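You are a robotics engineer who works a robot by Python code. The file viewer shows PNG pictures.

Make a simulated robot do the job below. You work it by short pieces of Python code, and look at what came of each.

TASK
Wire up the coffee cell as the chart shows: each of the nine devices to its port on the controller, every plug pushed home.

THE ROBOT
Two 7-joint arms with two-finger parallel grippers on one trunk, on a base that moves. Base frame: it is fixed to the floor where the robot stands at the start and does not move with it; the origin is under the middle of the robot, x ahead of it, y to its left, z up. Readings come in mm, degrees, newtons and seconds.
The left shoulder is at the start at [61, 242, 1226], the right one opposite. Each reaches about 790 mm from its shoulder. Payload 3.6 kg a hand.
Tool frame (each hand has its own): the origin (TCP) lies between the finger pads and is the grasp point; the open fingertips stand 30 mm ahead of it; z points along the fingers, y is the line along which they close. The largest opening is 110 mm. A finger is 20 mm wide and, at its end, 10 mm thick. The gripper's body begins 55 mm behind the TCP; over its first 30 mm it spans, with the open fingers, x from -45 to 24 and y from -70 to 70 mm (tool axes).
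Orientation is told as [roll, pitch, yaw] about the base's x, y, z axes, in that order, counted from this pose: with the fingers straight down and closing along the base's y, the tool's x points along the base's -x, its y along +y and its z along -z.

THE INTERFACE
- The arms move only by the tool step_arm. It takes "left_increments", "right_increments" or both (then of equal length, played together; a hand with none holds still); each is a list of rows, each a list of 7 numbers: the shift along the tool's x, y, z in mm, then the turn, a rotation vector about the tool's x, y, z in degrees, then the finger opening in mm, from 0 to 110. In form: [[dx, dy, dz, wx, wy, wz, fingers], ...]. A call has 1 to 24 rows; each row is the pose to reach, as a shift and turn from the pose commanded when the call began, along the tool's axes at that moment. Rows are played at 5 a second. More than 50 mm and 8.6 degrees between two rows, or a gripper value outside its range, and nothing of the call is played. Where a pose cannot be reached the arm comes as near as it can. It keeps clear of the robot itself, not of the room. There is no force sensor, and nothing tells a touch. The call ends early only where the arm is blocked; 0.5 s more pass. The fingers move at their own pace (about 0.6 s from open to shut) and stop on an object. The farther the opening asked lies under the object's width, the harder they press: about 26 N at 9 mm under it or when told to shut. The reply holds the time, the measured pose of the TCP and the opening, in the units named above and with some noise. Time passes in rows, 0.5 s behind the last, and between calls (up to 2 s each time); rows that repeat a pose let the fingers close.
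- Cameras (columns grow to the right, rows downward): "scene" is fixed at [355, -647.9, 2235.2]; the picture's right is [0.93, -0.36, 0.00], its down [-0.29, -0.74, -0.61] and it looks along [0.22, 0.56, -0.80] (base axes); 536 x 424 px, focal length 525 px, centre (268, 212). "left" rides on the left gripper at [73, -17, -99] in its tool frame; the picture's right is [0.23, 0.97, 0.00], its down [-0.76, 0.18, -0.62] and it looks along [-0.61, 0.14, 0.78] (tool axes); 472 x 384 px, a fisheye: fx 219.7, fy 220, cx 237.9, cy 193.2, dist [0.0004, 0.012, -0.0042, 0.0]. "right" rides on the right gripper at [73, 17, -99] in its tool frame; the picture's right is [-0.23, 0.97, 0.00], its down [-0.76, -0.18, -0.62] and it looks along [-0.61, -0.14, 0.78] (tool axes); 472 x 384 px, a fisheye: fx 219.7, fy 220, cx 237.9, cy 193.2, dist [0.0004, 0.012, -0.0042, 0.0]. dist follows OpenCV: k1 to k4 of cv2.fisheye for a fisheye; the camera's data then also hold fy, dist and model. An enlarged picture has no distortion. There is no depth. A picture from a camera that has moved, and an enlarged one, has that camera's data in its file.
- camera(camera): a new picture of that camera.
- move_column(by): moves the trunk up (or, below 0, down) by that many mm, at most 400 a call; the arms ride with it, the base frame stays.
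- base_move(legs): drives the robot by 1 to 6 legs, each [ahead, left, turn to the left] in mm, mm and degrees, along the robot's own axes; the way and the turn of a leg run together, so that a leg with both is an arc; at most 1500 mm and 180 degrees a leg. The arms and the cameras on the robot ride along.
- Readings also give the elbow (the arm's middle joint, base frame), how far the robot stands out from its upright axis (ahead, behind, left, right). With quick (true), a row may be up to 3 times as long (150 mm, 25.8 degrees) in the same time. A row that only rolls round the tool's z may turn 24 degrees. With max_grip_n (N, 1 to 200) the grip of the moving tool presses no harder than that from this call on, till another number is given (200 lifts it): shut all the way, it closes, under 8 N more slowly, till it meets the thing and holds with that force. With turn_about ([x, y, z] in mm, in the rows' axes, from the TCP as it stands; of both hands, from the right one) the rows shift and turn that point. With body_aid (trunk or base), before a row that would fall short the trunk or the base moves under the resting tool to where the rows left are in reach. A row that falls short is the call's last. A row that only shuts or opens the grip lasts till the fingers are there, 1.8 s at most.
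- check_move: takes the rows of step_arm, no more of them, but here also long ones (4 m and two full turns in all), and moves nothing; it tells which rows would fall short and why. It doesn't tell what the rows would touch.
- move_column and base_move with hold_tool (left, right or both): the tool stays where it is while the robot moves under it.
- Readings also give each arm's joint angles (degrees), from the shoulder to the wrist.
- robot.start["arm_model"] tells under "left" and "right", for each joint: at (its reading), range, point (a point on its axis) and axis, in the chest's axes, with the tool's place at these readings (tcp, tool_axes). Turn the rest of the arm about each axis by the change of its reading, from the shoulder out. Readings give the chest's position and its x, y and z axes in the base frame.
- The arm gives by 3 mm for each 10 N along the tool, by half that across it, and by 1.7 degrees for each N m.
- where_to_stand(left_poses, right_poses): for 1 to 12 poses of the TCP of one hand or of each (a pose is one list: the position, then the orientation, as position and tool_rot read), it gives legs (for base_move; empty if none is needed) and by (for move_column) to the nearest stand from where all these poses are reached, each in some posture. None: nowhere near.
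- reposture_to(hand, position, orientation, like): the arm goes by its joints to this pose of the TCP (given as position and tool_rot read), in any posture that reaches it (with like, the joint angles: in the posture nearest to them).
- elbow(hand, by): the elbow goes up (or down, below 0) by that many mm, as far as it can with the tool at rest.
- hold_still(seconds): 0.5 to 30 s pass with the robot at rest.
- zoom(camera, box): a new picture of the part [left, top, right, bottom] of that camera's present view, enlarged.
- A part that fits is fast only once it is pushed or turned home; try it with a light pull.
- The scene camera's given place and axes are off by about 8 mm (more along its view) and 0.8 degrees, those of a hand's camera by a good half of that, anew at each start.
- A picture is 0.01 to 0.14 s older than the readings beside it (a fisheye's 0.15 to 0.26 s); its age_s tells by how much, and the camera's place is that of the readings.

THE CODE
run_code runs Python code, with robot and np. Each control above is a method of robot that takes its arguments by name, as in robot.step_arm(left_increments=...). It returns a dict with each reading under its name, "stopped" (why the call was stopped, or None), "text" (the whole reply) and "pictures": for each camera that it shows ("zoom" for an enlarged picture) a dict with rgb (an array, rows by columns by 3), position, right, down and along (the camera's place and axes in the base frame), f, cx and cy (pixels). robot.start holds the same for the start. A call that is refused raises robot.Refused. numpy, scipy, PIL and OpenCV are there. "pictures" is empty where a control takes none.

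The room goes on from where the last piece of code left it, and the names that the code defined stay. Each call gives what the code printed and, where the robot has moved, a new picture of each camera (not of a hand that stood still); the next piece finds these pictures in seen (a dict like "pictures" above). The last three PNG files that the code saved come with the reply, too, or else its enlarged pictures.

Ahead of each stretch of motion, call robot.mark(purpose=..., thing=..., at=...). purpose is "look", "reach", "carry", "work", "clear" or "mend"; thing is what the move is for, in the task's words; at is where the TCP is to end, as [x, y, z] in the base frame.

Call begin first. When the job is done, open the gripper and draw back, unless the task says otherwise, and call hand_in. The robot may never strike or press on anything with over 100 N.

Request:
begin()

```text
The code runs in /workdir/runs/start0.
time_s: 0.0
left_position: [375.1, 275.5, 1230.3]
left_tool_rot: [0.1, 0.0, 0.1]
left_width: 109.8
left_joint angles: [146.0, 58.1, -111.7, 115.3, 163.9, -122.5, 97.2]
left_elbow: [189.5, 488.8, 1361.9]
right_position: [335.9, -91.6, 1213.8]
right_tool_rot: [0.0, 0.0, 0.0]
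right_width: 109.9
right_joint angles: [120.6, 30.4, -80.1, 117.7, -103.4, 122.7, -131.0]
right_elbow: [316.1, -376.8, 1344.5]
trunk travel left (down, up): [-341.0, 422.0]
robot x, y, heading: [2.0, 3.9, 0.0]
stands out: [429.0, 275.0, 565.0, 438.0]
chest position: [40.9, -0.1, 1227.4]
chest axes: [[0.9935, 0.0, -0.1135], [0.0, 1.0, -0.0001], [0.1135, 0.0001, 0.9935]]
at 0 s; pictures: scene, right, left
```

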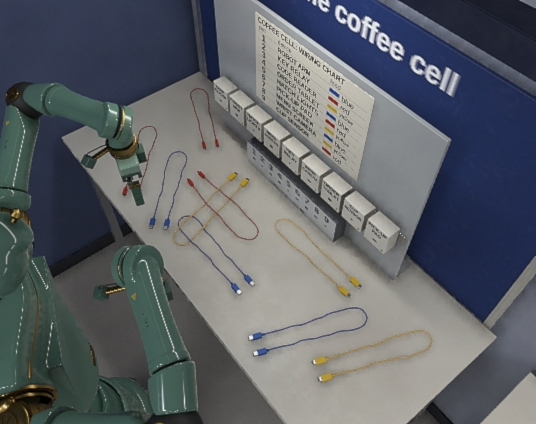

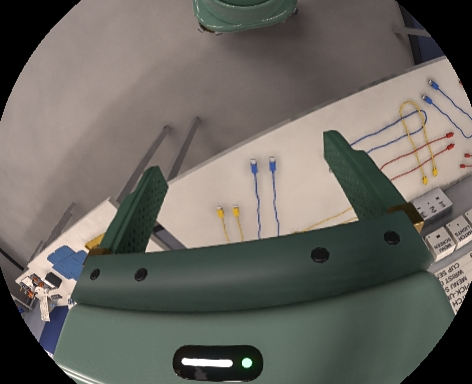

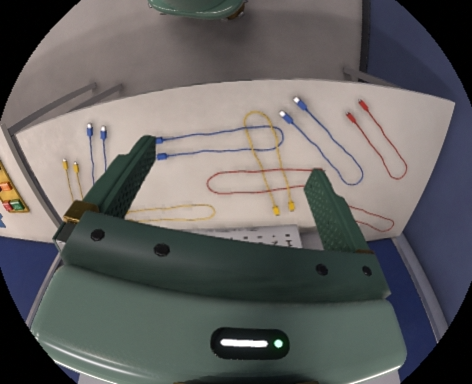

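```python
import cv2
from PIL import Image
def sv(p,name):
    Image.fromarray(np.asarray(p['rgb']).astype(np.uint8)).save(name)
r=robot.zoom(camera='scene',box=[245,5,385,185]); print(r['text']); 
p=r['pictures']['zoom']; print(p['rgb'].shape, {k:v for k,v in p.items() if k!='rgb'})
sv(p,'a.png')
r=robot.zoom(camera='scene',box=[205,65,315,185]); sv(r['pictures']['zoom'],'b.png')
r=robot.zoom(camera='scene',box=[285,140,415,260]); sv(r['pictures']['zoom'],'c.png')
print(robot.start.keys())
print(robot.start['arm_model'])
```

```text
2.36 times; it has an f, cx and cy of its own
(424, 536, 3) {'position': array([ 355. , -647.9, 2235.2]), 'right': array([ 0.9317, -0.3633,  0.    ]), 'down': array([-0.2892, -0.7415, -0.6054]), 'along': array([ 0.22  ,  0.5641, -0.7959]), 'f': 1237.2, 'cx': 157.3, 'cy': 487.6, 'age_s': 0.1}
dict_keys(['stopped', 'text', 'time_s', 'left_position', 'left_tool_rot', 'left_width', 'left_joint angles', 'left_elbow', 'right_position', 'right_tool_rot', 'right_width', 'right_joint angles', 'right_elbow', 'trunk travel left (down, up)', 'robot x, y, heading', 'stands out', 'chest position', 'chest axes', 'pictures', 'arm_model'])
{'left': {'at': [146.02, 58.11, -111.71, 115.31, 163.86, -122.51, 97.16], 'range': [[-66.0, 170.0], [-23.0, 147.0], [-147.0, 147.0], [2.0, 144.0], [-164.0, 164.0], [-164.0, 164.0], [-172.0, 172.0]], 'point': [[19.4, 173.6, 0.2], [19.4, 241.6, 0.2], [47.0, 321.1, 41.3], [133.3, 492.2, 150.0], [201.0, 434.1, 187.2], [308.6, 276.1, 229.7], [315.0, 276.1, 175.1]], 'axis': [[0.0, -1.0, -0.0001], [-0.8295, -0.0001, 0.5586], [-0.2951, -0.849, -0.4383], [0.5952, 0.1955, -0.7795], [-0.5495, 0.8067, -0.2172], [-0.911, 0.1067, 0.3983], [-0.1147, -0.0001, 0.9934]], 'slides': [False, False, False, False, False, False, False], 'tcp': [330.4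, 276.1, 41.0], 'tool_axes': [[-0.9934, -0.0014, -0.1147], [-0.0014, 1.0, -0.0001], [0.1147, 0.0001, -0.9934]]}, 'right': {'at': [120.58, 30.38, -80.07, 117.74, -103.42, 122.72, -130.99], 'range': [[-66.0, 170.0], [-23.0, 147.0], [-147.0, 147.0], [2.0, 144.0], [-164.0, 164.0], [-164.0, 164.0], [-172.0, 172.0]], 'point': [[19.4, -173.8, 0.2], [19.4, -241.8, 0.2], [88.9, -289.2, 41.3], [261.0, -374.9, 148.9], [280.8, -285.4, 179.7], [272.2, -92.0, 209.3], [278.4, -92.0, 154.7]], 'axis': [[0.0, -1.0, -0.0001], [0.5091, 0.0001, -0.8607], [0.7425, -0.5058, 0.4391], [-0.5765, -0.1488, 0.8035], [-0.0437, 0.9875, 0.1515], [-0.5933, 0.5678, -0.5706], [0.1129, 0.0003, -0.9936]], 'slides': [False, False, False, False, False, False, False], 'tcp': [293.7, -91.9, 20.5], 'tool_axes': [[-0.9936, -0.0005, -0.1129], [-0.0005, 1.0, 0.0002], [0.1129, 0.0003, -0.9936]]}}
at 0 s; pictures: a.png, b.png, c.png
```

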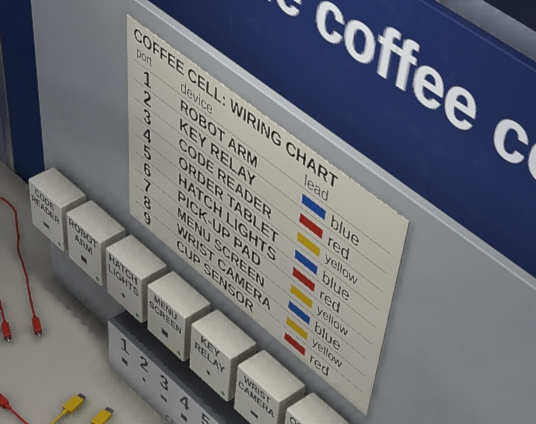

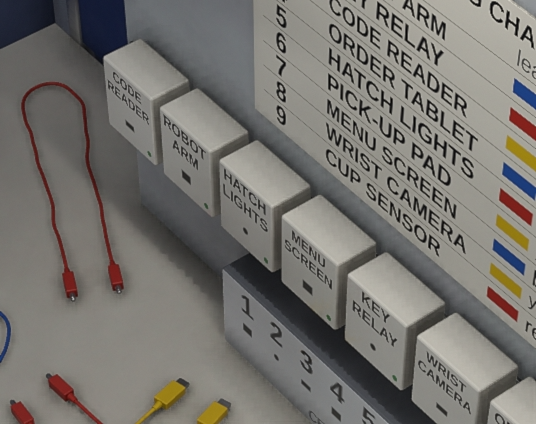

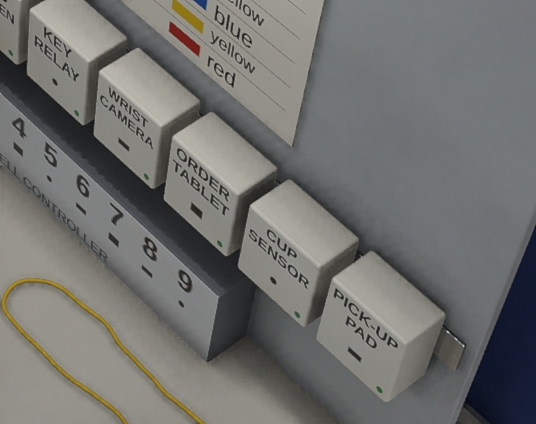

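```python
def zm(cam,box,name=None,scale=1):
    r=robot.zoom(camera=cam,box=box); p=r['pictures']['zoom']
    if name:
        im=np.asarray(p['rgb']).astype(np.uint8)
        if scale!=1: im=cv2.resize(im,None,fx=scale,fy=scale,interpolation=cv2.INTER_CUBIC)
        Image.fromarray(im).save(name)
    return p
p1=zm('scene',[255,35,375,165],'a.png',2)
p2=zm('scene',[235,135,355,245],'b.png',2)
p3=zm('scene',[110,100,290,260],'c.png',2)
```

```text
at 0 s; pictures: a.png, b.png, c.png
```

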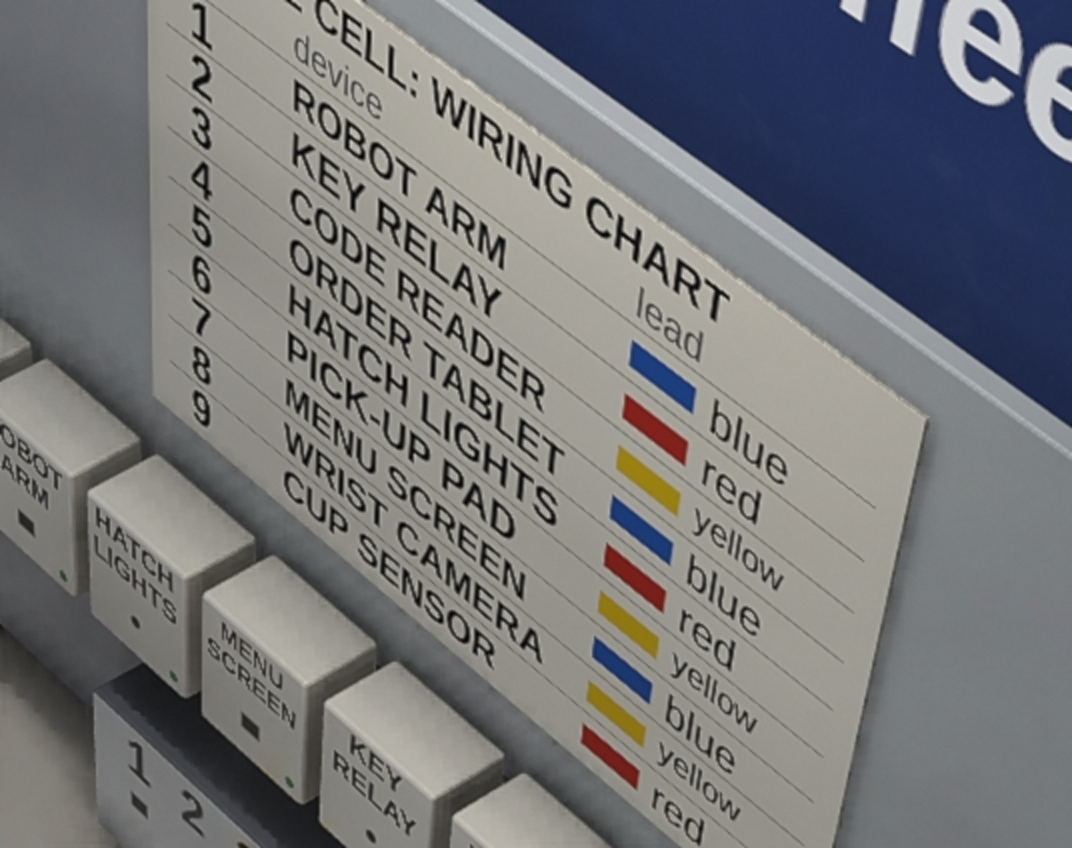

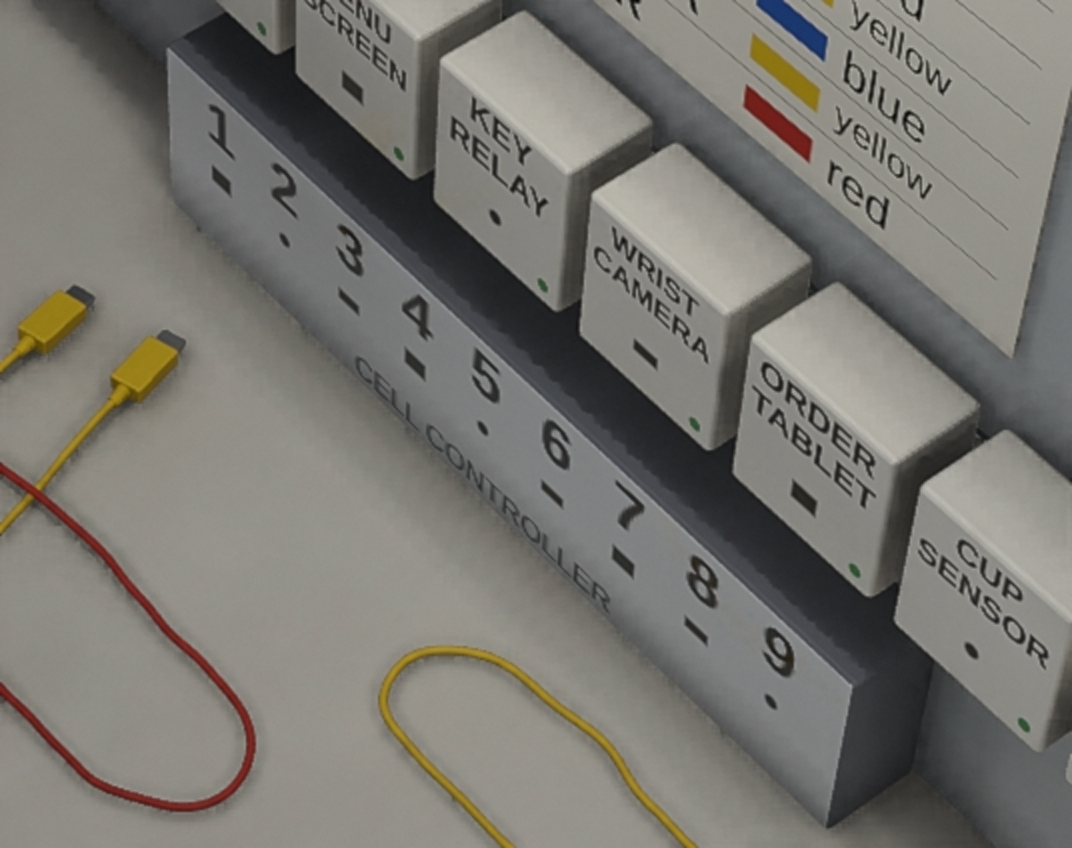

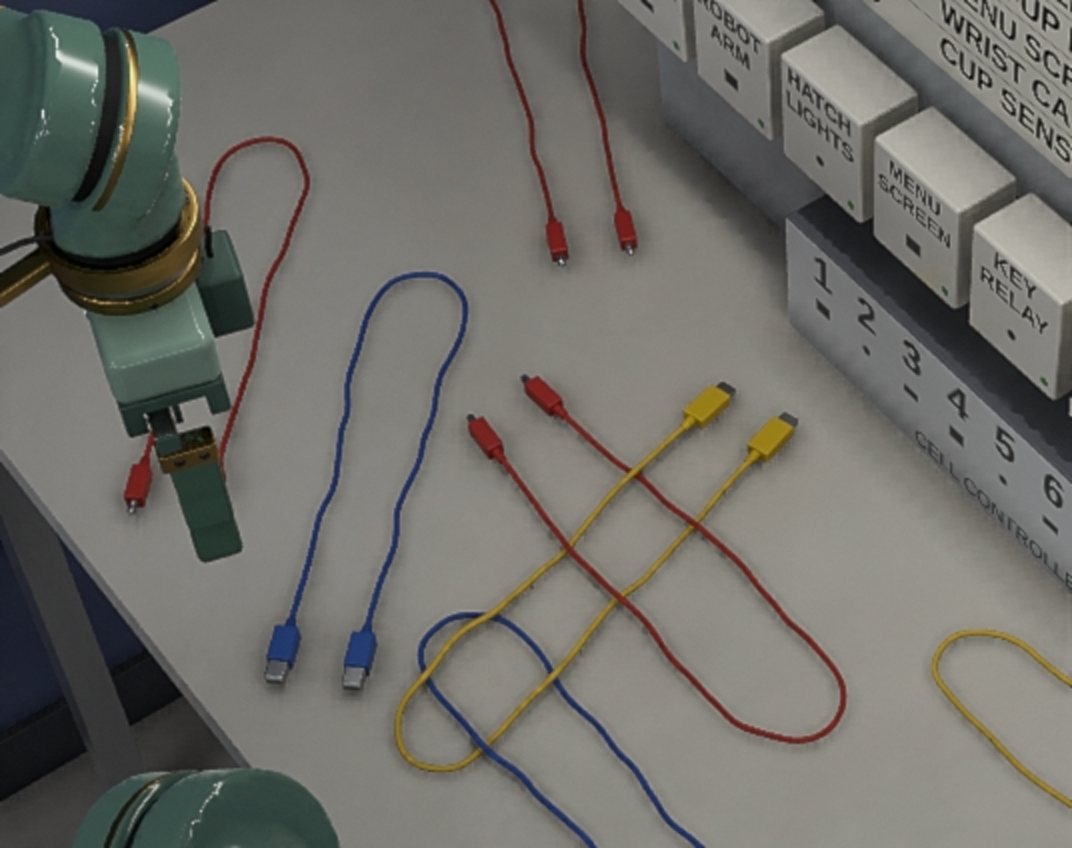

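```python
p1=zm('scene',[225,240,385,400],'a.png',2)
p2=zm('left',[240,85,420,235],'b.png',2)
p3=zm('right',[200,140,300,230],'c.png',2)
```

```text
at 0 s; pictures: a.png, b.png, c.png
```

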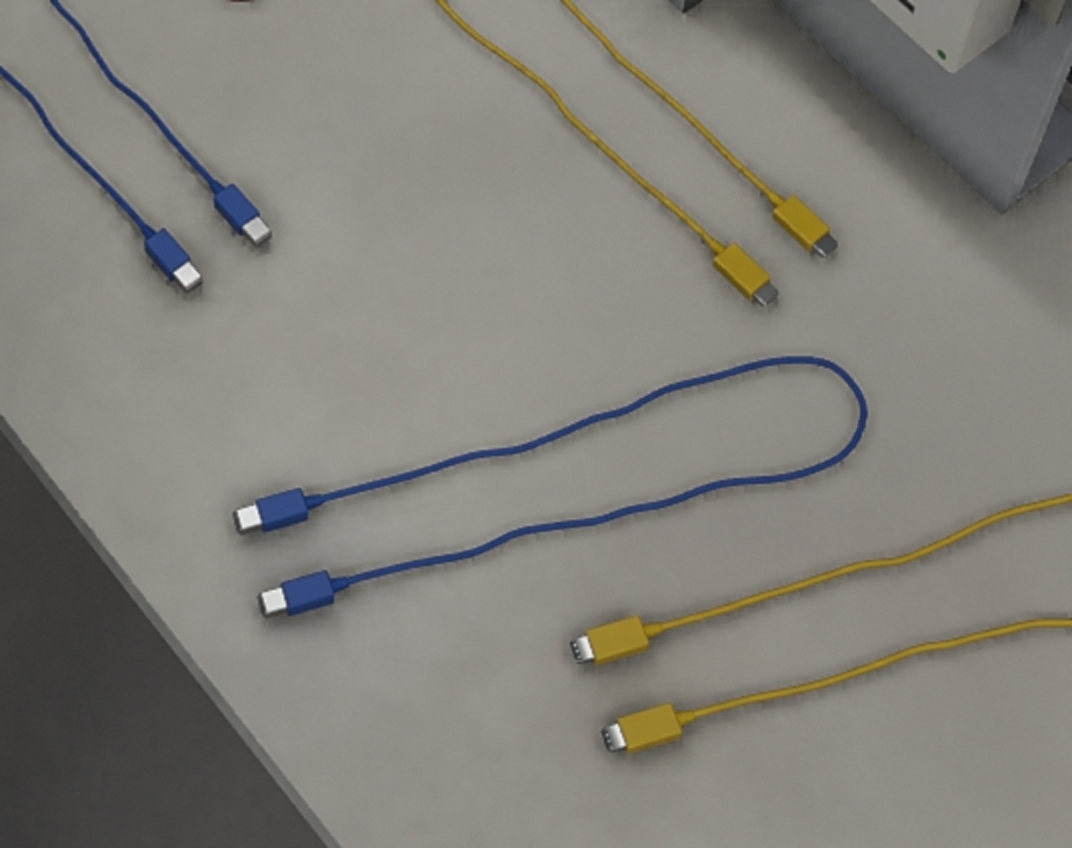

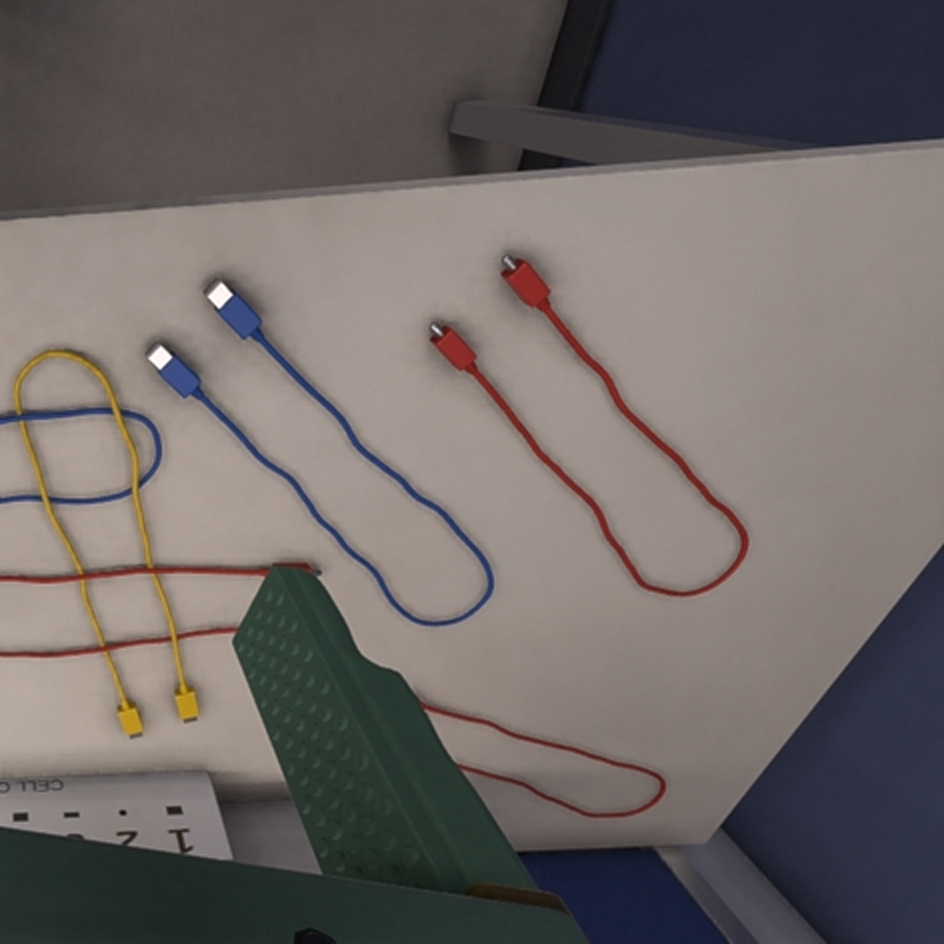

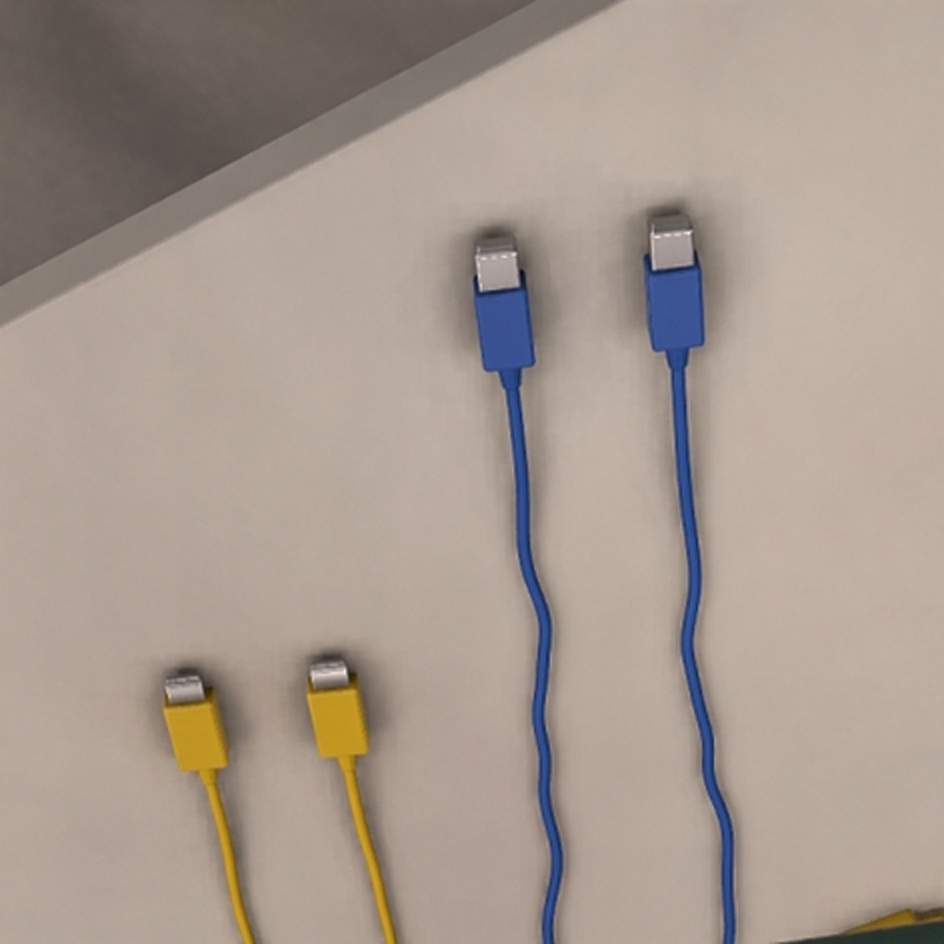

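```python
from scipy.spatial.transform import Rotation as Rot
from scipy.optimize import least_squares
S0=robot.start
for c in ['scene','left','right']:
    print(c,{k:v for k,v in S0['pictures'][c].items() if k!='rgb'})
Z={}
Z['s1']=zm('scene',[110,70,290,260])
Z['s2']=zm('scene',[215,240,385,400])
Z['l1']=zm('left',[240,85,420,265],'a.png',2)
Z['l2']=zm('left',[40,100,200,230],'b.png',2)
Z['r1']=zm('right',[360,60,472,290],'c.png',2)
for k in Z: print(k,Z[k]['rgb'].shape,{a:v for a,v in Z[k].items() if a!='rgb'})
```

```text
scene {'position': array([ 355. , -647.9, 2235.2]), 'right': array([ 0.9317, -0.3633,  0.    ]), 'down': array([-0.2892, -0.7415, -0.6054]), 'along': array([ 0.22  ,  0.5641, -0.7959]), 'f': 525.2, 'cx': 268.0, 'cy': 212.0, 'age_s': 0.1}
left {'position': array([ 301.1,  258.5, 1330.6]), 'right': array([-2.272e-01,  9.738e-01, -1.000e-04]), 'down': array([0.7611, 0.1777, 0.6238]), 'along': array([ 0.6075,  0.1417, -0.7816]), 'f': 219.7, 'cx': 237.9, 'cy': 193.2, 'fy': 220.0, 'dist': array([ 0.0004,  0.012 , -0.0042,  0.    ]), 'model': 'fisheye', 'age_s': 0.213}
right {'position': array([ 265.2,  -74.3, 1313.3]), 'right': array([ 0.2261,  0.9741, -0.001 ]), 'down': array([ 0.7625, -0.1764,  0.6225]), 'along': array([ 0.6062, -0.1414, -0.7826]), 'f': 219.7, 'cx': 237.9, 'cy': 193.2, 'fy': 220.0, 'dist': array([ 0.0004,  0.012 , -0.0042,  0.    ]), 'model': 'fisheye', 'age_s': 0.225}
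s1 (424, 536, 3) {'position': array([ 355. , -647.9, 2235.2]), 'right': array([ 0.9317, -0.3633,  0.    ]), 'down': array([-0.2892, -0.7415, -0.6054]), 'along': array([ 0.22  ,  0.5641, -0.7959]), 'f': 1172.1, 'cx': 419.7, 'cy': 316.9, 'age_s': 0.1}
s2 (424, 536, 3) {'position': array([ 355. , -647.9, 2235.2]), 'right': array([ 0.9317, -0.3633,  0.    ]), 'down': array([-0.2892, -0.7415, -0.6054]), 'along': array([ 0.22  ,  0.5641, -0.7959]), 'f': 1391.9, 'cx': 183.2, 'cy': -74.2, 'age_s': 0.1}
l1 (472, 472, 3) {'position': array([ 301.1,  258.5, 1330.6]), 'right': array([-2.272e-01,  9.738e-01, -1.000e-04]), 'down': array([0.7611, 0.1777, 0.6238]), 'along': array([ 0.6075,  0.1417, -0.7816]), 'f': 389.8, 'cx': -3.8, 'cy': 289.6, 'age_s': 0.213}
l2 (472, 472, 3) {'position': array([ 301.1,  258.5, 1330.6]), 'right': array([-2.272e-01,  9.738e-01, -1.000e-04]), 'down': array([0.7611, 0.1777, 0.6238]), 'along': array([ 0.6075,  0.1417, -0.7816]), 'f': 394.5, 'cx': 541.0, 'cy': 316.8, 'age_s': 0.213}
r1 (472, 472, 3) {'position': array([ 265.2,  -74.3, 1313.3]), 'right': array([ 0.2261,  0.9741, -0.001 ]), 'down': array([ 0.7625, -0.1764,  0.6225]), 'along': array([ 0.6062, -0.1414, -0.7826]), 'f': 110.0, 'cx': 235.8, 'cy': 235.8, 'age_s': 0.225}
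at 0 s; pictures: a.png, b.png, c.png
```

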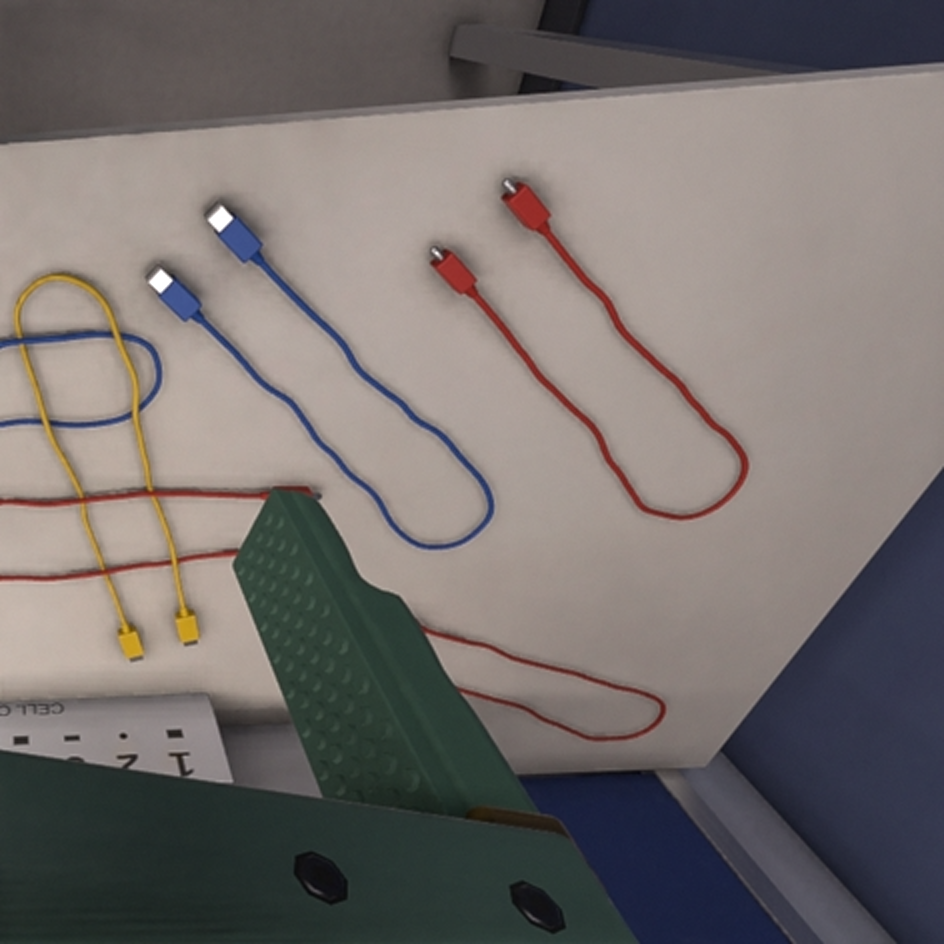

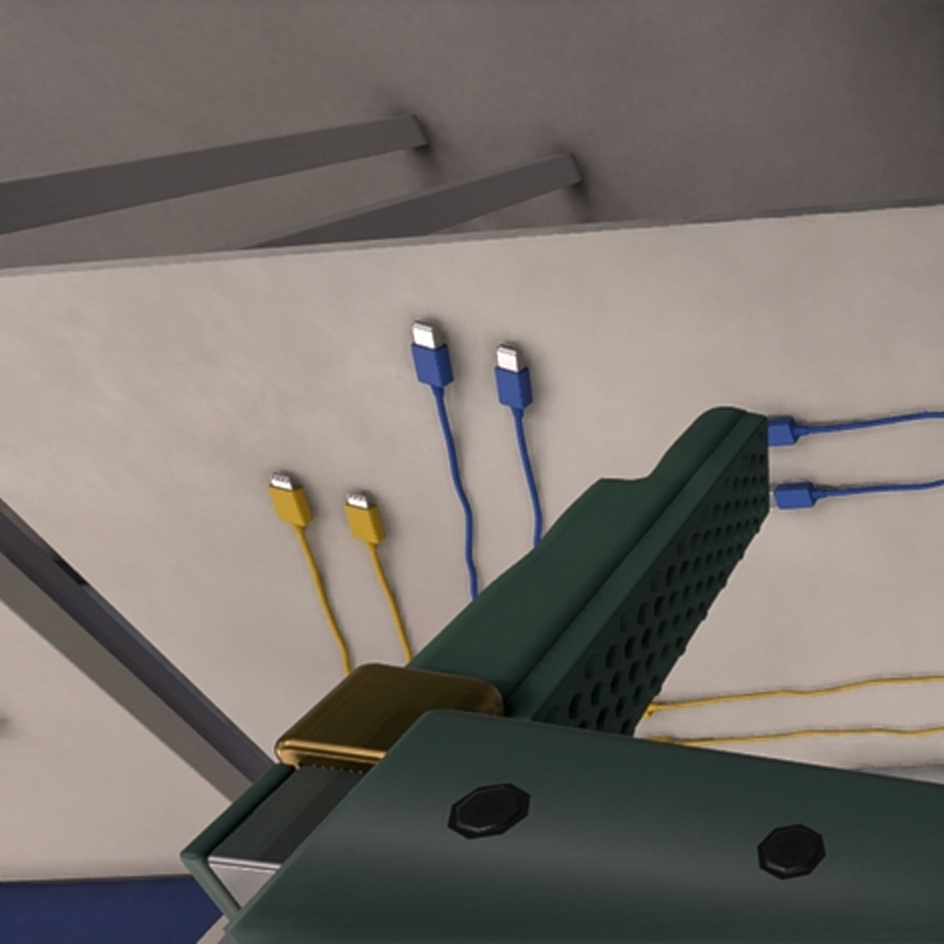

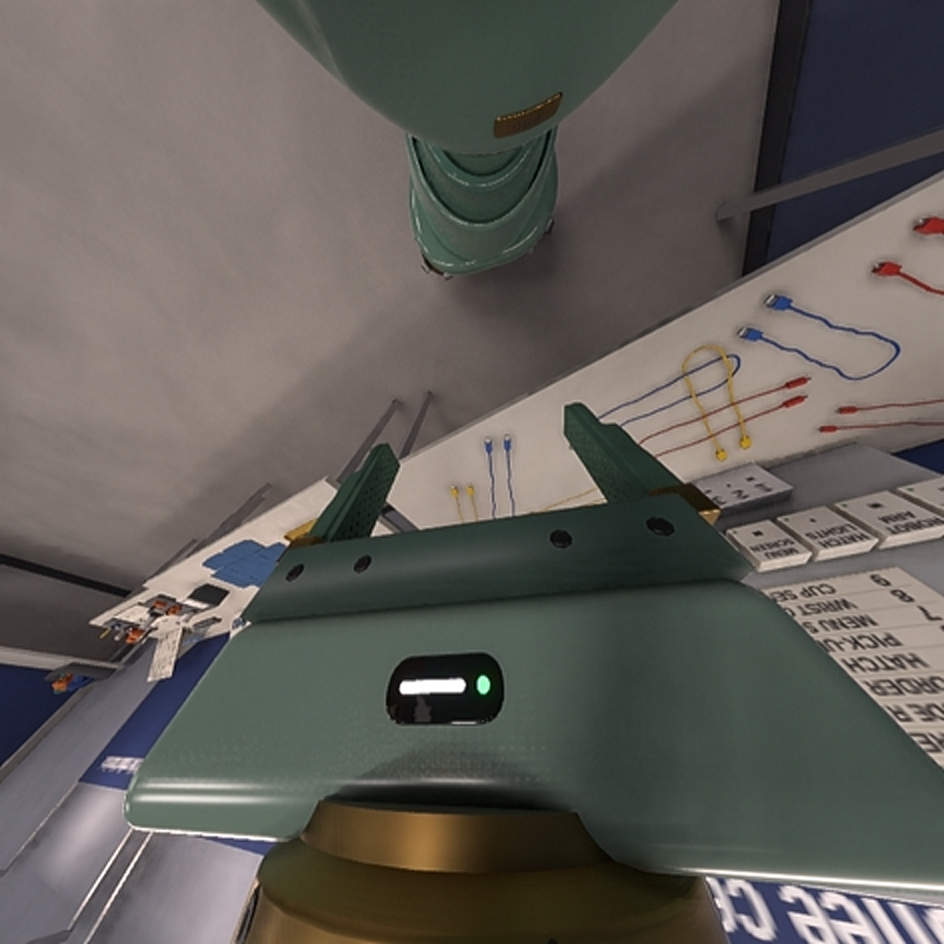

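```python
np.set_printoptions(precision=2,suppress=True,linewidth=150)
for i in range(4):
    r=robot.camera(camera='right'); p=r['pictures']['right']
    print(r.keys() if i==0 else '', p['position'],p['along']*1000, r.get('right_position'))
print(r['text'])
def camR(p): return np.array([p['right'],p['down'],p['along']],float).T  # cam->base
def ray(p,u,v):
    if p.get('model')=='fisheye':
        x=(u-p['cx'])/p['f']; y=(v-p['cy'])/p['fy']; td=np.hypot(x,y); t=td; k=p['dist']
        for _ in range(10): t=td/(1+k[0]*t**2+k[1]*t**4+k[2]*t**6)
        d=np.array([x/td*np.sin(t),y/td*np.sin(t),np.cos(t)])
    else:
        d=np.array([(u-p['cx'])/p['f'],(v-p['cy'])/p['f'],1.]); d/=np.linalg.norm(d)
    return camR(p)@d
def proj(p,X):
    X=np.asarray(X,float); c=(X-p['position'])@camR(p)
    if p.get('model')=='fisheye':
        r=np.hypot(c[...,0],c[...,1]); t=np.arctan2(r,c[...,2]); k=p['dist']; td=t*(1+k[0]*t**2+k[1]*t**4+k[2]*t**6)
        return np.stack([p['cx']+p['f']*td*c[...,0]/r,p['cy']+p['fy']*td*c[...,1]/r],-1)
    return np.stack([p['cx']+p['f']*c[...,0]/c[...,2],p['cy']+p['f']*c[...,1]/c[...,2]],-1)
def tri(obs):
    A=np.zeros((3,3));b=np.zeros(3)
    for p,u,v in obs:
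        d=ray(p,u,v); M=np.eye(3)-np.outer(d,d); A+=M; b+=M@p['position']
    X=np.linalg.solve(A,b)
    return X,[np.linalg.norm(np.cross(X-p['position'],ray(p,u,v))) for p,u,v in obs]
def blobs(p,col,k=None,amin=15):
    im=np.asarray(p['rgb']).astype(np.uint8); h=cv2.cvtColor(im,cv2.COLOR_RGB2HSV).astype(int)
    H,S,V=h[...,0],h[...,1],h[...,2]
    m={'r':((H<8)|(H>170))&(S>120)&(V>50),'y':(H>17)&(H<32)&(S>150)&(V>80),'b':(H>102)&(H<122)&(S>120)&(V>60)}[col].astype(np.uint8)
    m=cv2.morphologyEx(m,cv2.MORPH_OPEN,cv2.getStructuringElement(cv2.MORPH_ELLIPSE,(k,k)))
    n,l,st,c=cv2.connectedComponentsWithStats(m)
    return [(round(c[i][0],1),round(c[i][1],1),st[i,4]) for i in range(1,n) if amin<st[i,4]<3000]
Z['r2']=zm('right',[200,140,300,230])
Z['r3']=zm('right',[390,70,470,200],'c.png',2)
for kx,k in [('s1',5),('s2',7),('l1',7),('l2',7),('r2',13),('r3',7)]:
    for col in 'ryb': print(kx,col,[(float(a),float(b),int(c)) for a,b,c in blobs(Z[kx],col,k)])
```

```text
dict_keys(['stopped', 'text', 'taken', 'pictures']) [ 265.2  -74.3 1313.3] [ 606.2 -141.4 -782.6] None
 [ 265.2  -74.3 1313.3] [ 606.2 -141.4 -782.6] None
 [ 265.2  -74.3 1313.3] [ 606.2 -141.4 -782.6] None
 [ 265.2  -74.3 1313.3] [ 606.2 -141.4 -782.6] None
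taken
s1 r [(304.9, 162.1, 94), (276.2, 167.1, 93), (271.1, 233.5, 139), (246.9, 251.3, 135), (100.2, 269.8, 128)]
s1 y [(113.1, 177.6, 28), (338.9, 238.2, 196), (365.9, 251.9, 182)]
s1 b [(161.7, 337.3, 149), (193.9, 339.7, 142)]
s2 r []
s2 y [(412.4, 110.1, 383), (382.6, 134.1, 393), (323.6, 319.2, 472), (339.9, 363.0, 503)]
s2 b [(129.9, 102.6, 261), (95.1, 125.1, 271), (155.5, 254.2, 372), (168.3, 295.6, 387)]
l1 r [(264.0, 104.2, 311), (227.9, 137.1, 240)]
l1 y [(93.1, 312.0, 135), (64.7, 319.6, 133)]
l1 b [(120.2, 120.1, 223), (90.2, 149.9, 199), (329.4, 434.8, 1869), (365.2, 462.9, 676), (331.8, 468.3, 96)]
l2 r []
l2 y [(146.4, 253.4, 256), (183.1, 262.3, 236)]
l2 b [(216.7, 182.7, 256), (256.7, 194.1, 242), (390.7, 215.7, 154), (397.5, 247.4, 194), (87.1, 458.1, 643), (33.7, 461.8, 978)]
r2 r []
r2 y [(169.2, 360.9, 872), (98.5, 367.7, 875)]
r2 b [(337.4, 154.4, 1028), (252.2, 164.8, 991)]
r3 r [(459.7, 220.9, 342), (417.6, 262.9, 245), (327.0, 373.9, 135), (324.0, 392.1, 119), (381.0, 400.0, 33)]
r3 y [(277.5, 431.8, 91), (253.7, 443.6, 74)]
r3 b [(313.8, 296.1, 149), (286.0, 326.8, 115)]
at 0 s; pictures: c.png
```

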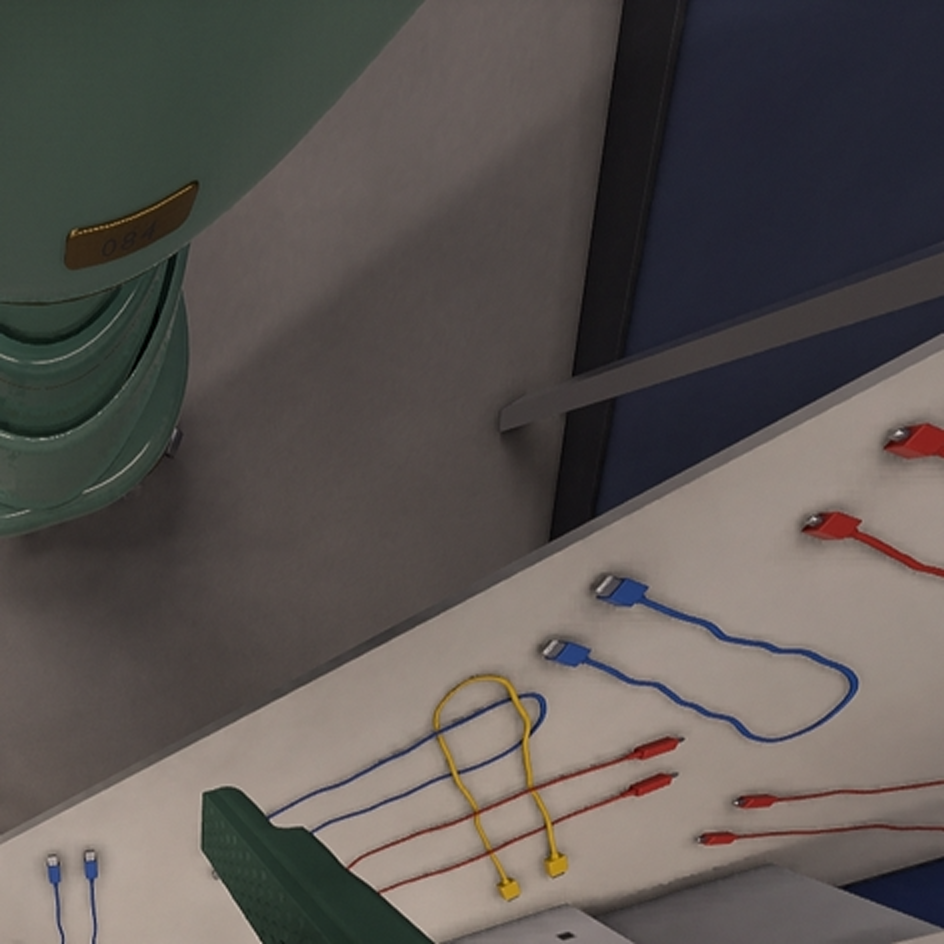

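```python
pts={
 'R1a':[('s1',100.2,269.8),('l1',264.0,104.2),('r3',459.7,220.9)],
 'R1b':[('l1',227.9,137.1),('r3',417.6,262.9)],
 'B1a':[('s1',161.7,337.3),('l1',120.2,120.1),('r3',313.8,296.1)],
 'B1b':[('s1',193.9,339.7),('l1',90.2,149.9),('r3',286.0,326.8)],
 'Y1a':[('s1',338.9,238.2),('l1',93.1,312.0),('r3',277.5,431.8)],
 'Y1b':[('s1',365.9,251.9),('l1',64.7,319.6),('r3',253.7,443.6)],
 'R2a':[('s1',246.9,251.3),('r3',327.0,373.9)],
 'R2b':[('s1',271.1,233.5),('r3',324.0,392.1)],
 'B3a':[('s2',155.5,254.2),('l2',256.7,194.1),('r2',337.4,154.4)],
 'B3b':[('s2',168.3,295.6),('l2',216.7,182.7),('r2',252.2,164.8)],
 'Y3a':[('s2',323.6,319.2),('l2',183.1,262.3),('r2',169.2,360.9)],
 'Y3b':[('s2',339.9,363.0),('l2',146.4,253.4),('r2',98.5,367.7)],
 'B2b':[('s2',129.9,102.6),('l2',397.5,247.4)],
}
for k,o in pts.items(): print(k,*tri([(Z[a],u,v) for a,u,v in o]))
def adj(p,d):
    q=dict(p); R=Rot.from_rotvec(np.radians(d[3:6])).as_matrix()
    q['position']=p['position']+d[:3]
    for a in ['right','down','along']: q[a]=R@p[a]
    return q
names=list(pts)
def res(x):
    D={'s':x[0:6],'l':x[6:12],'r':x[12:18]}; zt=x[18]; P=x[19:].reshape(-1,3); out=[]
    for i,k in enumerate(names):
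        for a,u,v in pts[k]:
            out+=list((proj(adj(Z[a],D[a[0]]),P[i])-[u,v])/0.8)
        out.append((P[i][2]-zt)/0.7)
    out+=list(D['s']/[6,6,6,.5,.5,.5])+list(D['l']/[3,3,3,.35,.35,.35])+list(D['r']/[3,3,3,.35,.35,.35])
    return np.array(out)
x0=np.r_[np.zeros(18),850,np.array([tri([(Z[a],u,v) for a,u,v in pts[k]])[0] for k in names]).ravel()]
sol=least_squares(res,x0); x=sol.x
print(x[:18].reshape(3,6),x[18],sol.cost); 
for k,P in zip(names,x[19:].reshape(-1,3)): print(k,P)
Ds=x[:6].copy()
C=np.linalg.inv(sol.jac.T@sol.jac); print(np.sqrt(np.diag(C))[:22])
```

```text
R1a [330.32 576.59 860.44] [np.float64(16.78025421233232), np.float64(9.874177489355391), np.float64(8.342872220656927)]
R1b [381.33 565.81 846.97] [np.float64(2.160512783928984), np.float64(2.1592728842648565)]
B1a [383.53 421.58 863.87] [np.float64(12.122943288893529), np.float64(8.25172385211893), np.float64(7.194299843892143)]
B1b [424.04 400.58 864.01] [np.float64(10.27152375018887), np.float64(7.178190356854549), np.float64(7.128904835466391)]
Y1a [677.2  508.58 857.79] [np.float64(7.635853203466247), np.float64(0.9119534628133741), np.float64(7.148269536592149)]
Y1b [707.   470.76 854.26] [np.float64(6.737355185437526), np.float64(0.6327441401602683), np.float64(6.402441641892004)]
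R2a [538.68 534.55 858.34] [np.float64(8.583968590512109), np.float64(8.58450248736282)]
R2b [584.28 557.67 855.77] [np.float64(8.840422397988664), np.float64(8.841009136901024)]
B3a [562.88 -53.84 840.88] [np.float64(10.813134498942603), np.float64(7.311522320281625), np.float64(4.143666506365193)]
B3b [ 559.86 -101.09  838.59] [np.float64(11.227086647713769), np.float64(7.266598354969109), np.float64(4.585995120014385)]
Y3a [ 699.92 -182.06  834.88] [np.float64(9.573737453281542), np.float64(6.3679714648806245), np.float64(3.648959784288293)]
Y3b [ 696.78 -229.69  833.23] [np.float64(9.938094715418913), np.float64(6.525529012332352), np.float64(3.7846449519965377)]
B2b [595.01 124.69 848.9 ] [np.float64(6.351964823086204), np.float64(6.35224523615182)]
[[ 8.93  4.38 -4.56 -0.38 -0.54 -0.35]
 [-2.3   4.21  3.2  -0.16 -0.3  -0.2 ]
 [ 0.06 -5.31 -2.06 -0.22 -0.35 -0.17]] 825.4455281930072 14.105498267869235
R1a [344.67 602.33 825.27]
R1b [388.91 583.34 825.43]
B1a [400.5  442.04 825.62]
B1b [443.56 419.8  825.62]
Y1a [709.15 529.27 825.42]
Y1b [738.65 487.12 825.32]
R2a [565.7  556.24 825.43]
R2b [612.21 577.28 825.41]
B3a [580.27 -61.4  825.66]
B3b [ 576.19 -109.84  825.52]
Y3a [ 717.57 -192.78  825.21]
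Y3b [ 713.25 -240.97  825.06]
B2b [618.9  121.81 825.82]
[5.   5.2  5.58 0.18 0.22 0.21 2.42 2.6  2.35 0.17 0.25 0.22 2.39 2.3  2.3  0.15 0.21 0.21 4.07 3.38 4.84 4.13]
at 0 s; pictures: none, as the robot has not moved
```

```python
def sc(p): return adj(p,Ds)
def warp(p,O,ex,ey,W,H,s):
    # image pixel (i,j) -> O+ex*i*s+ey*j*s
    i,j=np.meshgrid(np.arange(W),np.arange(H))
    X=np.asarray(O,float)+i[...,None]*s*np.asarray(ex,float)+j[...,None]*s*np.asarray(ey,float)
    uv=proj(p,X).astype(np.float32)
    im=np.asarray(p['rgb']).astype(np.uint8)
    out=cv2.remap(im,uv[...,0],uv[...,1],cv2.INTER_CUBIC)
    ok=(uv[...,0]>=1)&(uv[...,0]<im.shape[1]-2)&(uv[...,1]>=1)&(uv[...,1]<im.shape[0]-2)
    return out,ok
def topview(name,y0=1000,y1=-450,x0=1050,x1=250,s=1.0,z=825,grid=100,tiles=None):
    W=int((y0-y1)/s);H=int((x0-x1)/s); out=np.zeros((H,W,3),np.uint8)
    c=sc(S0['pictures']['scene'])
    uv=proj(c,np.array([[a,b,z] for a in (x0,x1) for b in (y0,y1)]))
    l,t=np.maximum(uv.min(0),0); r_,b=np.minimum(uv.max(0),[536,424])
    step=110 if s<1 else 150
    for u in np.arange(l,r_,step):
        for v in np.arange(t,b,step*0.78):
            bx=[int(max(u-3,0)),int(max(v-3,0)),int(min(u+step+3,536)),int(min(v+step*0.78+3,424))]
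            if bx[2]-bx[0]<10 or bx[3]-bx[1]<10: continue
            p=sc(zm('scene',bx)); o,ok=warp(p,[x0,y0,z],[0,-1,0],[-1,0,0],W,H,s); out[ok]=o[ok]
    if grid:
        for y in range(int(np.ceil(y1/grid)*grid),y0+1,grid):
            i=int((y0-y)/s); ov=out.copy(); cv2.line(ov,(i,0),(i,H),(0,255,0),1); out=cv2.addWeighted(ov,.3,out,.7,0); cv2.putText(out,str(y),(i+2,H-4),0,.4,(255,255,255),1)
        for xx in range(int(np.ceil(x1/grid)*grid),x0+1,grid):
            j=int((x0-xx)/s); ov=out.copy(); cv2.line(ov,(0,j),(W,j),(0,255,0),1); out=cv2.addWeighted(ov,.3,out,.7,0); cv2.putText(out,str(xx),(2,j-2),0,.4,(255,255,255),1)
    Image.fromarray(out).save(name); return out
top0=topview('a.png')
Z['r4']=zm('right',[410,175,470,265],'b.png',2)
Z['s3']=zm('scene',[205,65,315,185],'c.png',2)
print(Z['r4']['f'])
```

```text
550.2
at 0 s; pictures: a.png, b.png, c.png
```

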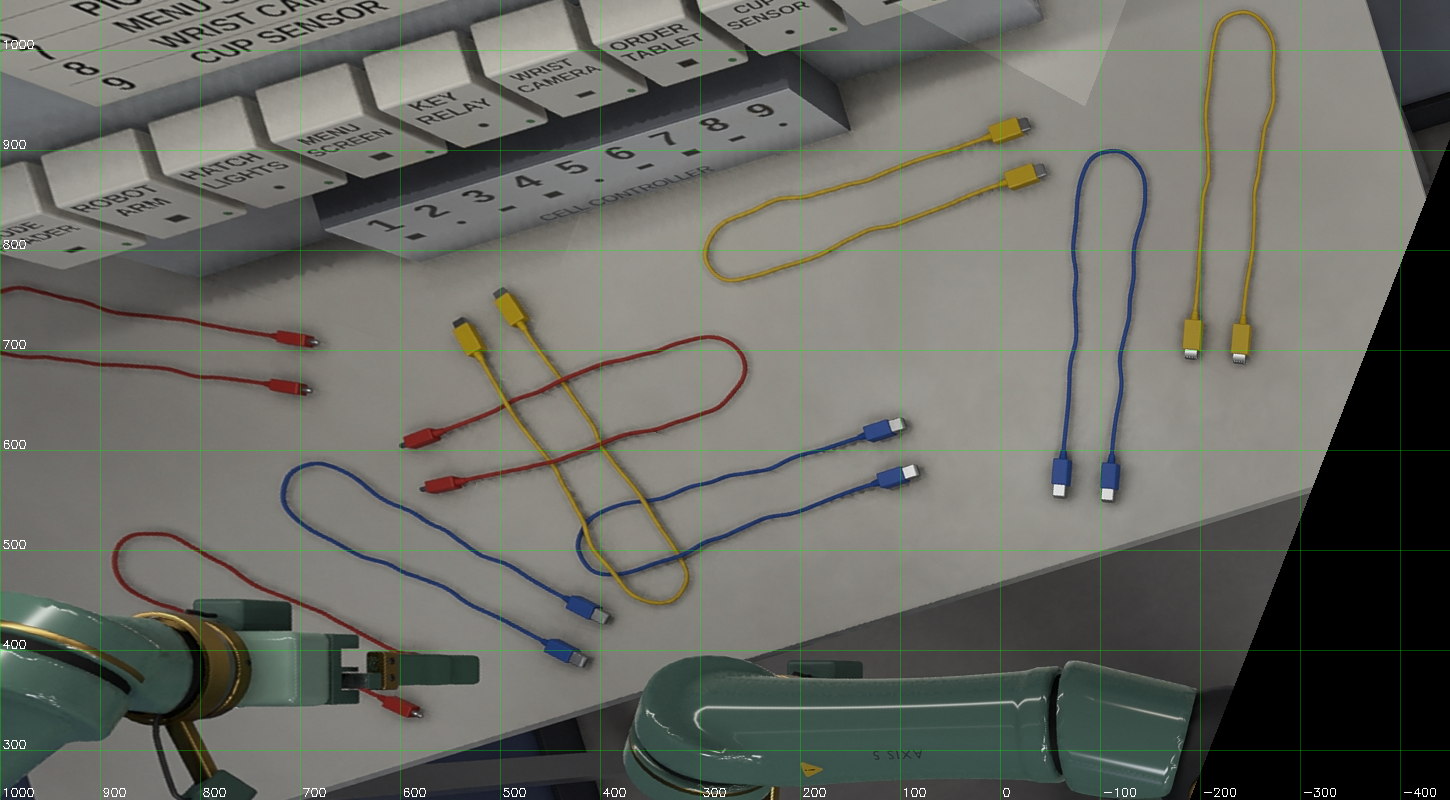

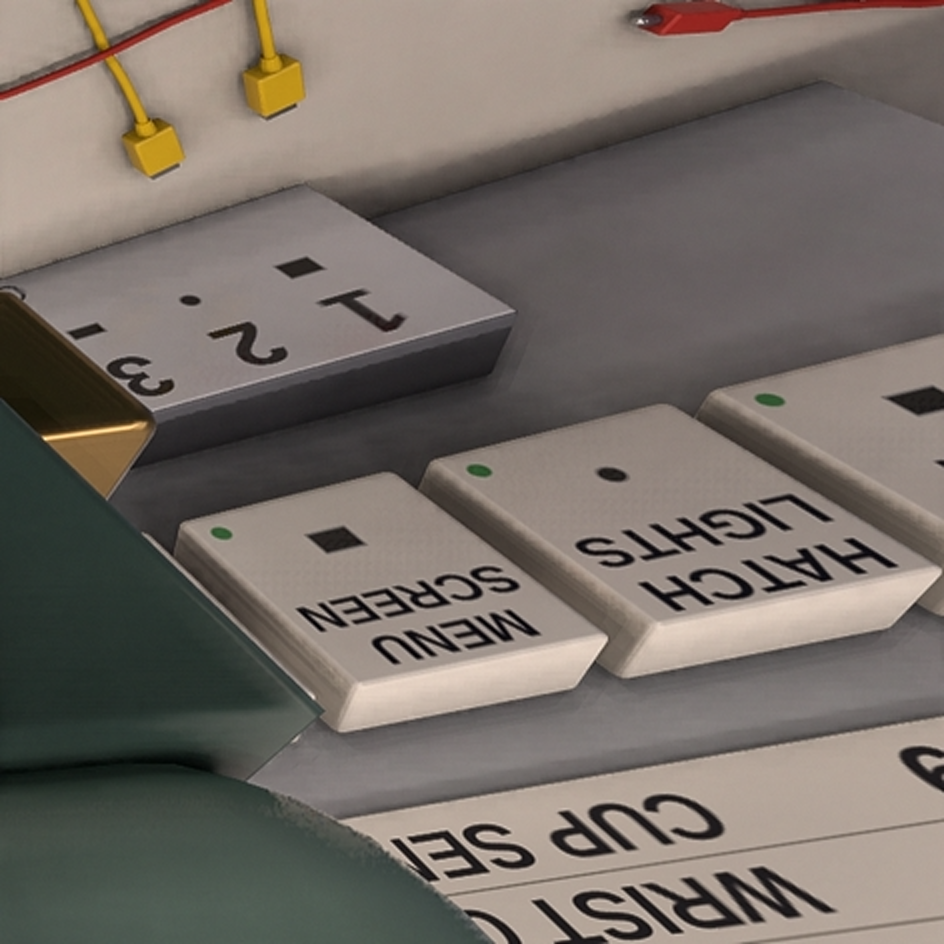

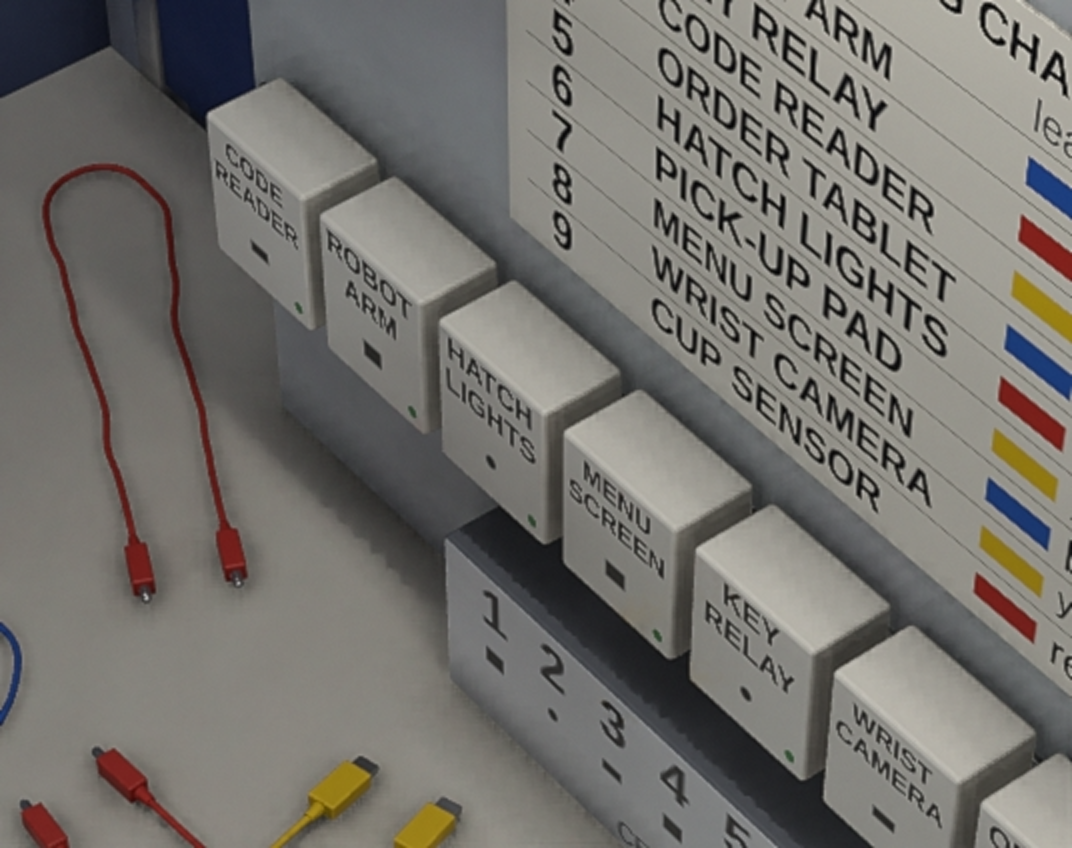

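```python
Dr=x[12:18].copy(); Dl=x[6:12].copy()
r4=adj(Z['r4'],Dr); s3=sc(Z['s3'])
def h(u): return (u+0.5)/2-0.5
for n,(a,b) in {'p1':((299,267),(494,660)),'p2':((189.5,300),(552,714)),'hatch':((611,474),(490,462)),'menu':((335,539),(615,574)),'ctl':((516,311),(446,538)),'cbl':((305,184),(450,677)),'ledh':((480,470),(532,521)),'ledm':((221,533),(657,635)),'ledr':((769,400),(412,412)),'boardbl':((822,81),(284,408)),'ctopback':((493,375),(500,507))}.items():
    print(n,*tri([(r4,h(a[0]),h(a[1])),(s3,h(b[0]),h(b[1]))]))
def onplane(p,u,v,P0,n):
    d=ray(p,u,v); n=np.asarray(n,float); return p['position']+d*((np.asarray(P0)-p['position'])@n)/(d@n)
def dark(p,thr=70,amin=6):
    g=cv2.cvtColor(np.asarray(p['rgb']).astype(np.uint8),cv2.COLOR_RGB2GRAY)
    n,l,st,c=cv2.connectedComponentsWithStats((g<thr).astype(np.uint8))
    return [(round(float(c[i][0]),1),round(float(c[i][1]),1),int(st[i,4])) for i in range(1,n) if amin<st[i,4]<400]
s5=sc(zm('scene',[235,135,355,245])); s6=sc(zm('scene',[285,140,415,260]))
ports=[(221,180),(284,240),(348,301),(415,364),(483,428),(552,493),(623,562),(696,631),(770,702)]
for u,v in ports: print(onplane(s5,h(u),h(v),[0,0,875],[0,0,1]))
print(onplane(s5,h(828),h(826),[0,0,819],[0,0,1]),onplane(s5,h(172),h(200),[0,0,819],[0,0,1]))
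```

```text
p1 [800.16 546.06 869.23] [np.float64(0.6162803815976297), np.float64(0.6038257534226873)]
p2 [814.01 501.74 869.25] [np.float64(0.7091910187407853), np.float64(0.6985292941166359)]
hatch [ 799.05  544.81 1006.4 ] [np.float64(0.5187624666104589), np.float64(0.5018052067607431)]
menu [ 826.7   456.62 1006.09] [np.float64(0.4346159827156502), np.float64(0.41499556625597206)]
ctl [789.46 583.78 923.55] [np.float64(0.46619229781136823), np.float64(0.4483414854875124)]
cbl [790.54 585.74 820.43] [np.float64(0.6794483035330039), np.float64(0.6685797770305589)]
ledh [808.7  516.02 991.45] [np.float64(0.39102238010920926), np.float64(0.36877372416118887)]
ledm [835.65 426.82 991.72] [np.float64(0.4337193026234596), np.float64(0.41456910071216824)]
ledr [781.39 604.31 991.82] [np.float64(0.5348439565386025), np.float64(0.5181964763035253)]
boardbl [774.98 806.14 820.07] [np.float64(0.7058590379436419), np.float64(0.6931888169965986)]
ctopback [817.29 578.49 938.14] [np.float64(1.7349513665103613), np.float64(1.7298918426228937)]
[798.15 541.23 875.  ]
[811.59 496.78 875.  ]
[824.92 452.67 875.  ]
[838.73 408.04 875.  ]
[852.39 363.81 875.  ]
[865.91 319.97 875.  ]
[879.02 274.93 875.  ]
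[892.58 230.73 875.  ]
[905.75 186.55 875.  ]
[923.34 154.09 819.  ] [789.98 586.48 819.  ]
at 0 s; pictures: 033_zoom.png, 034_zoom.png
```

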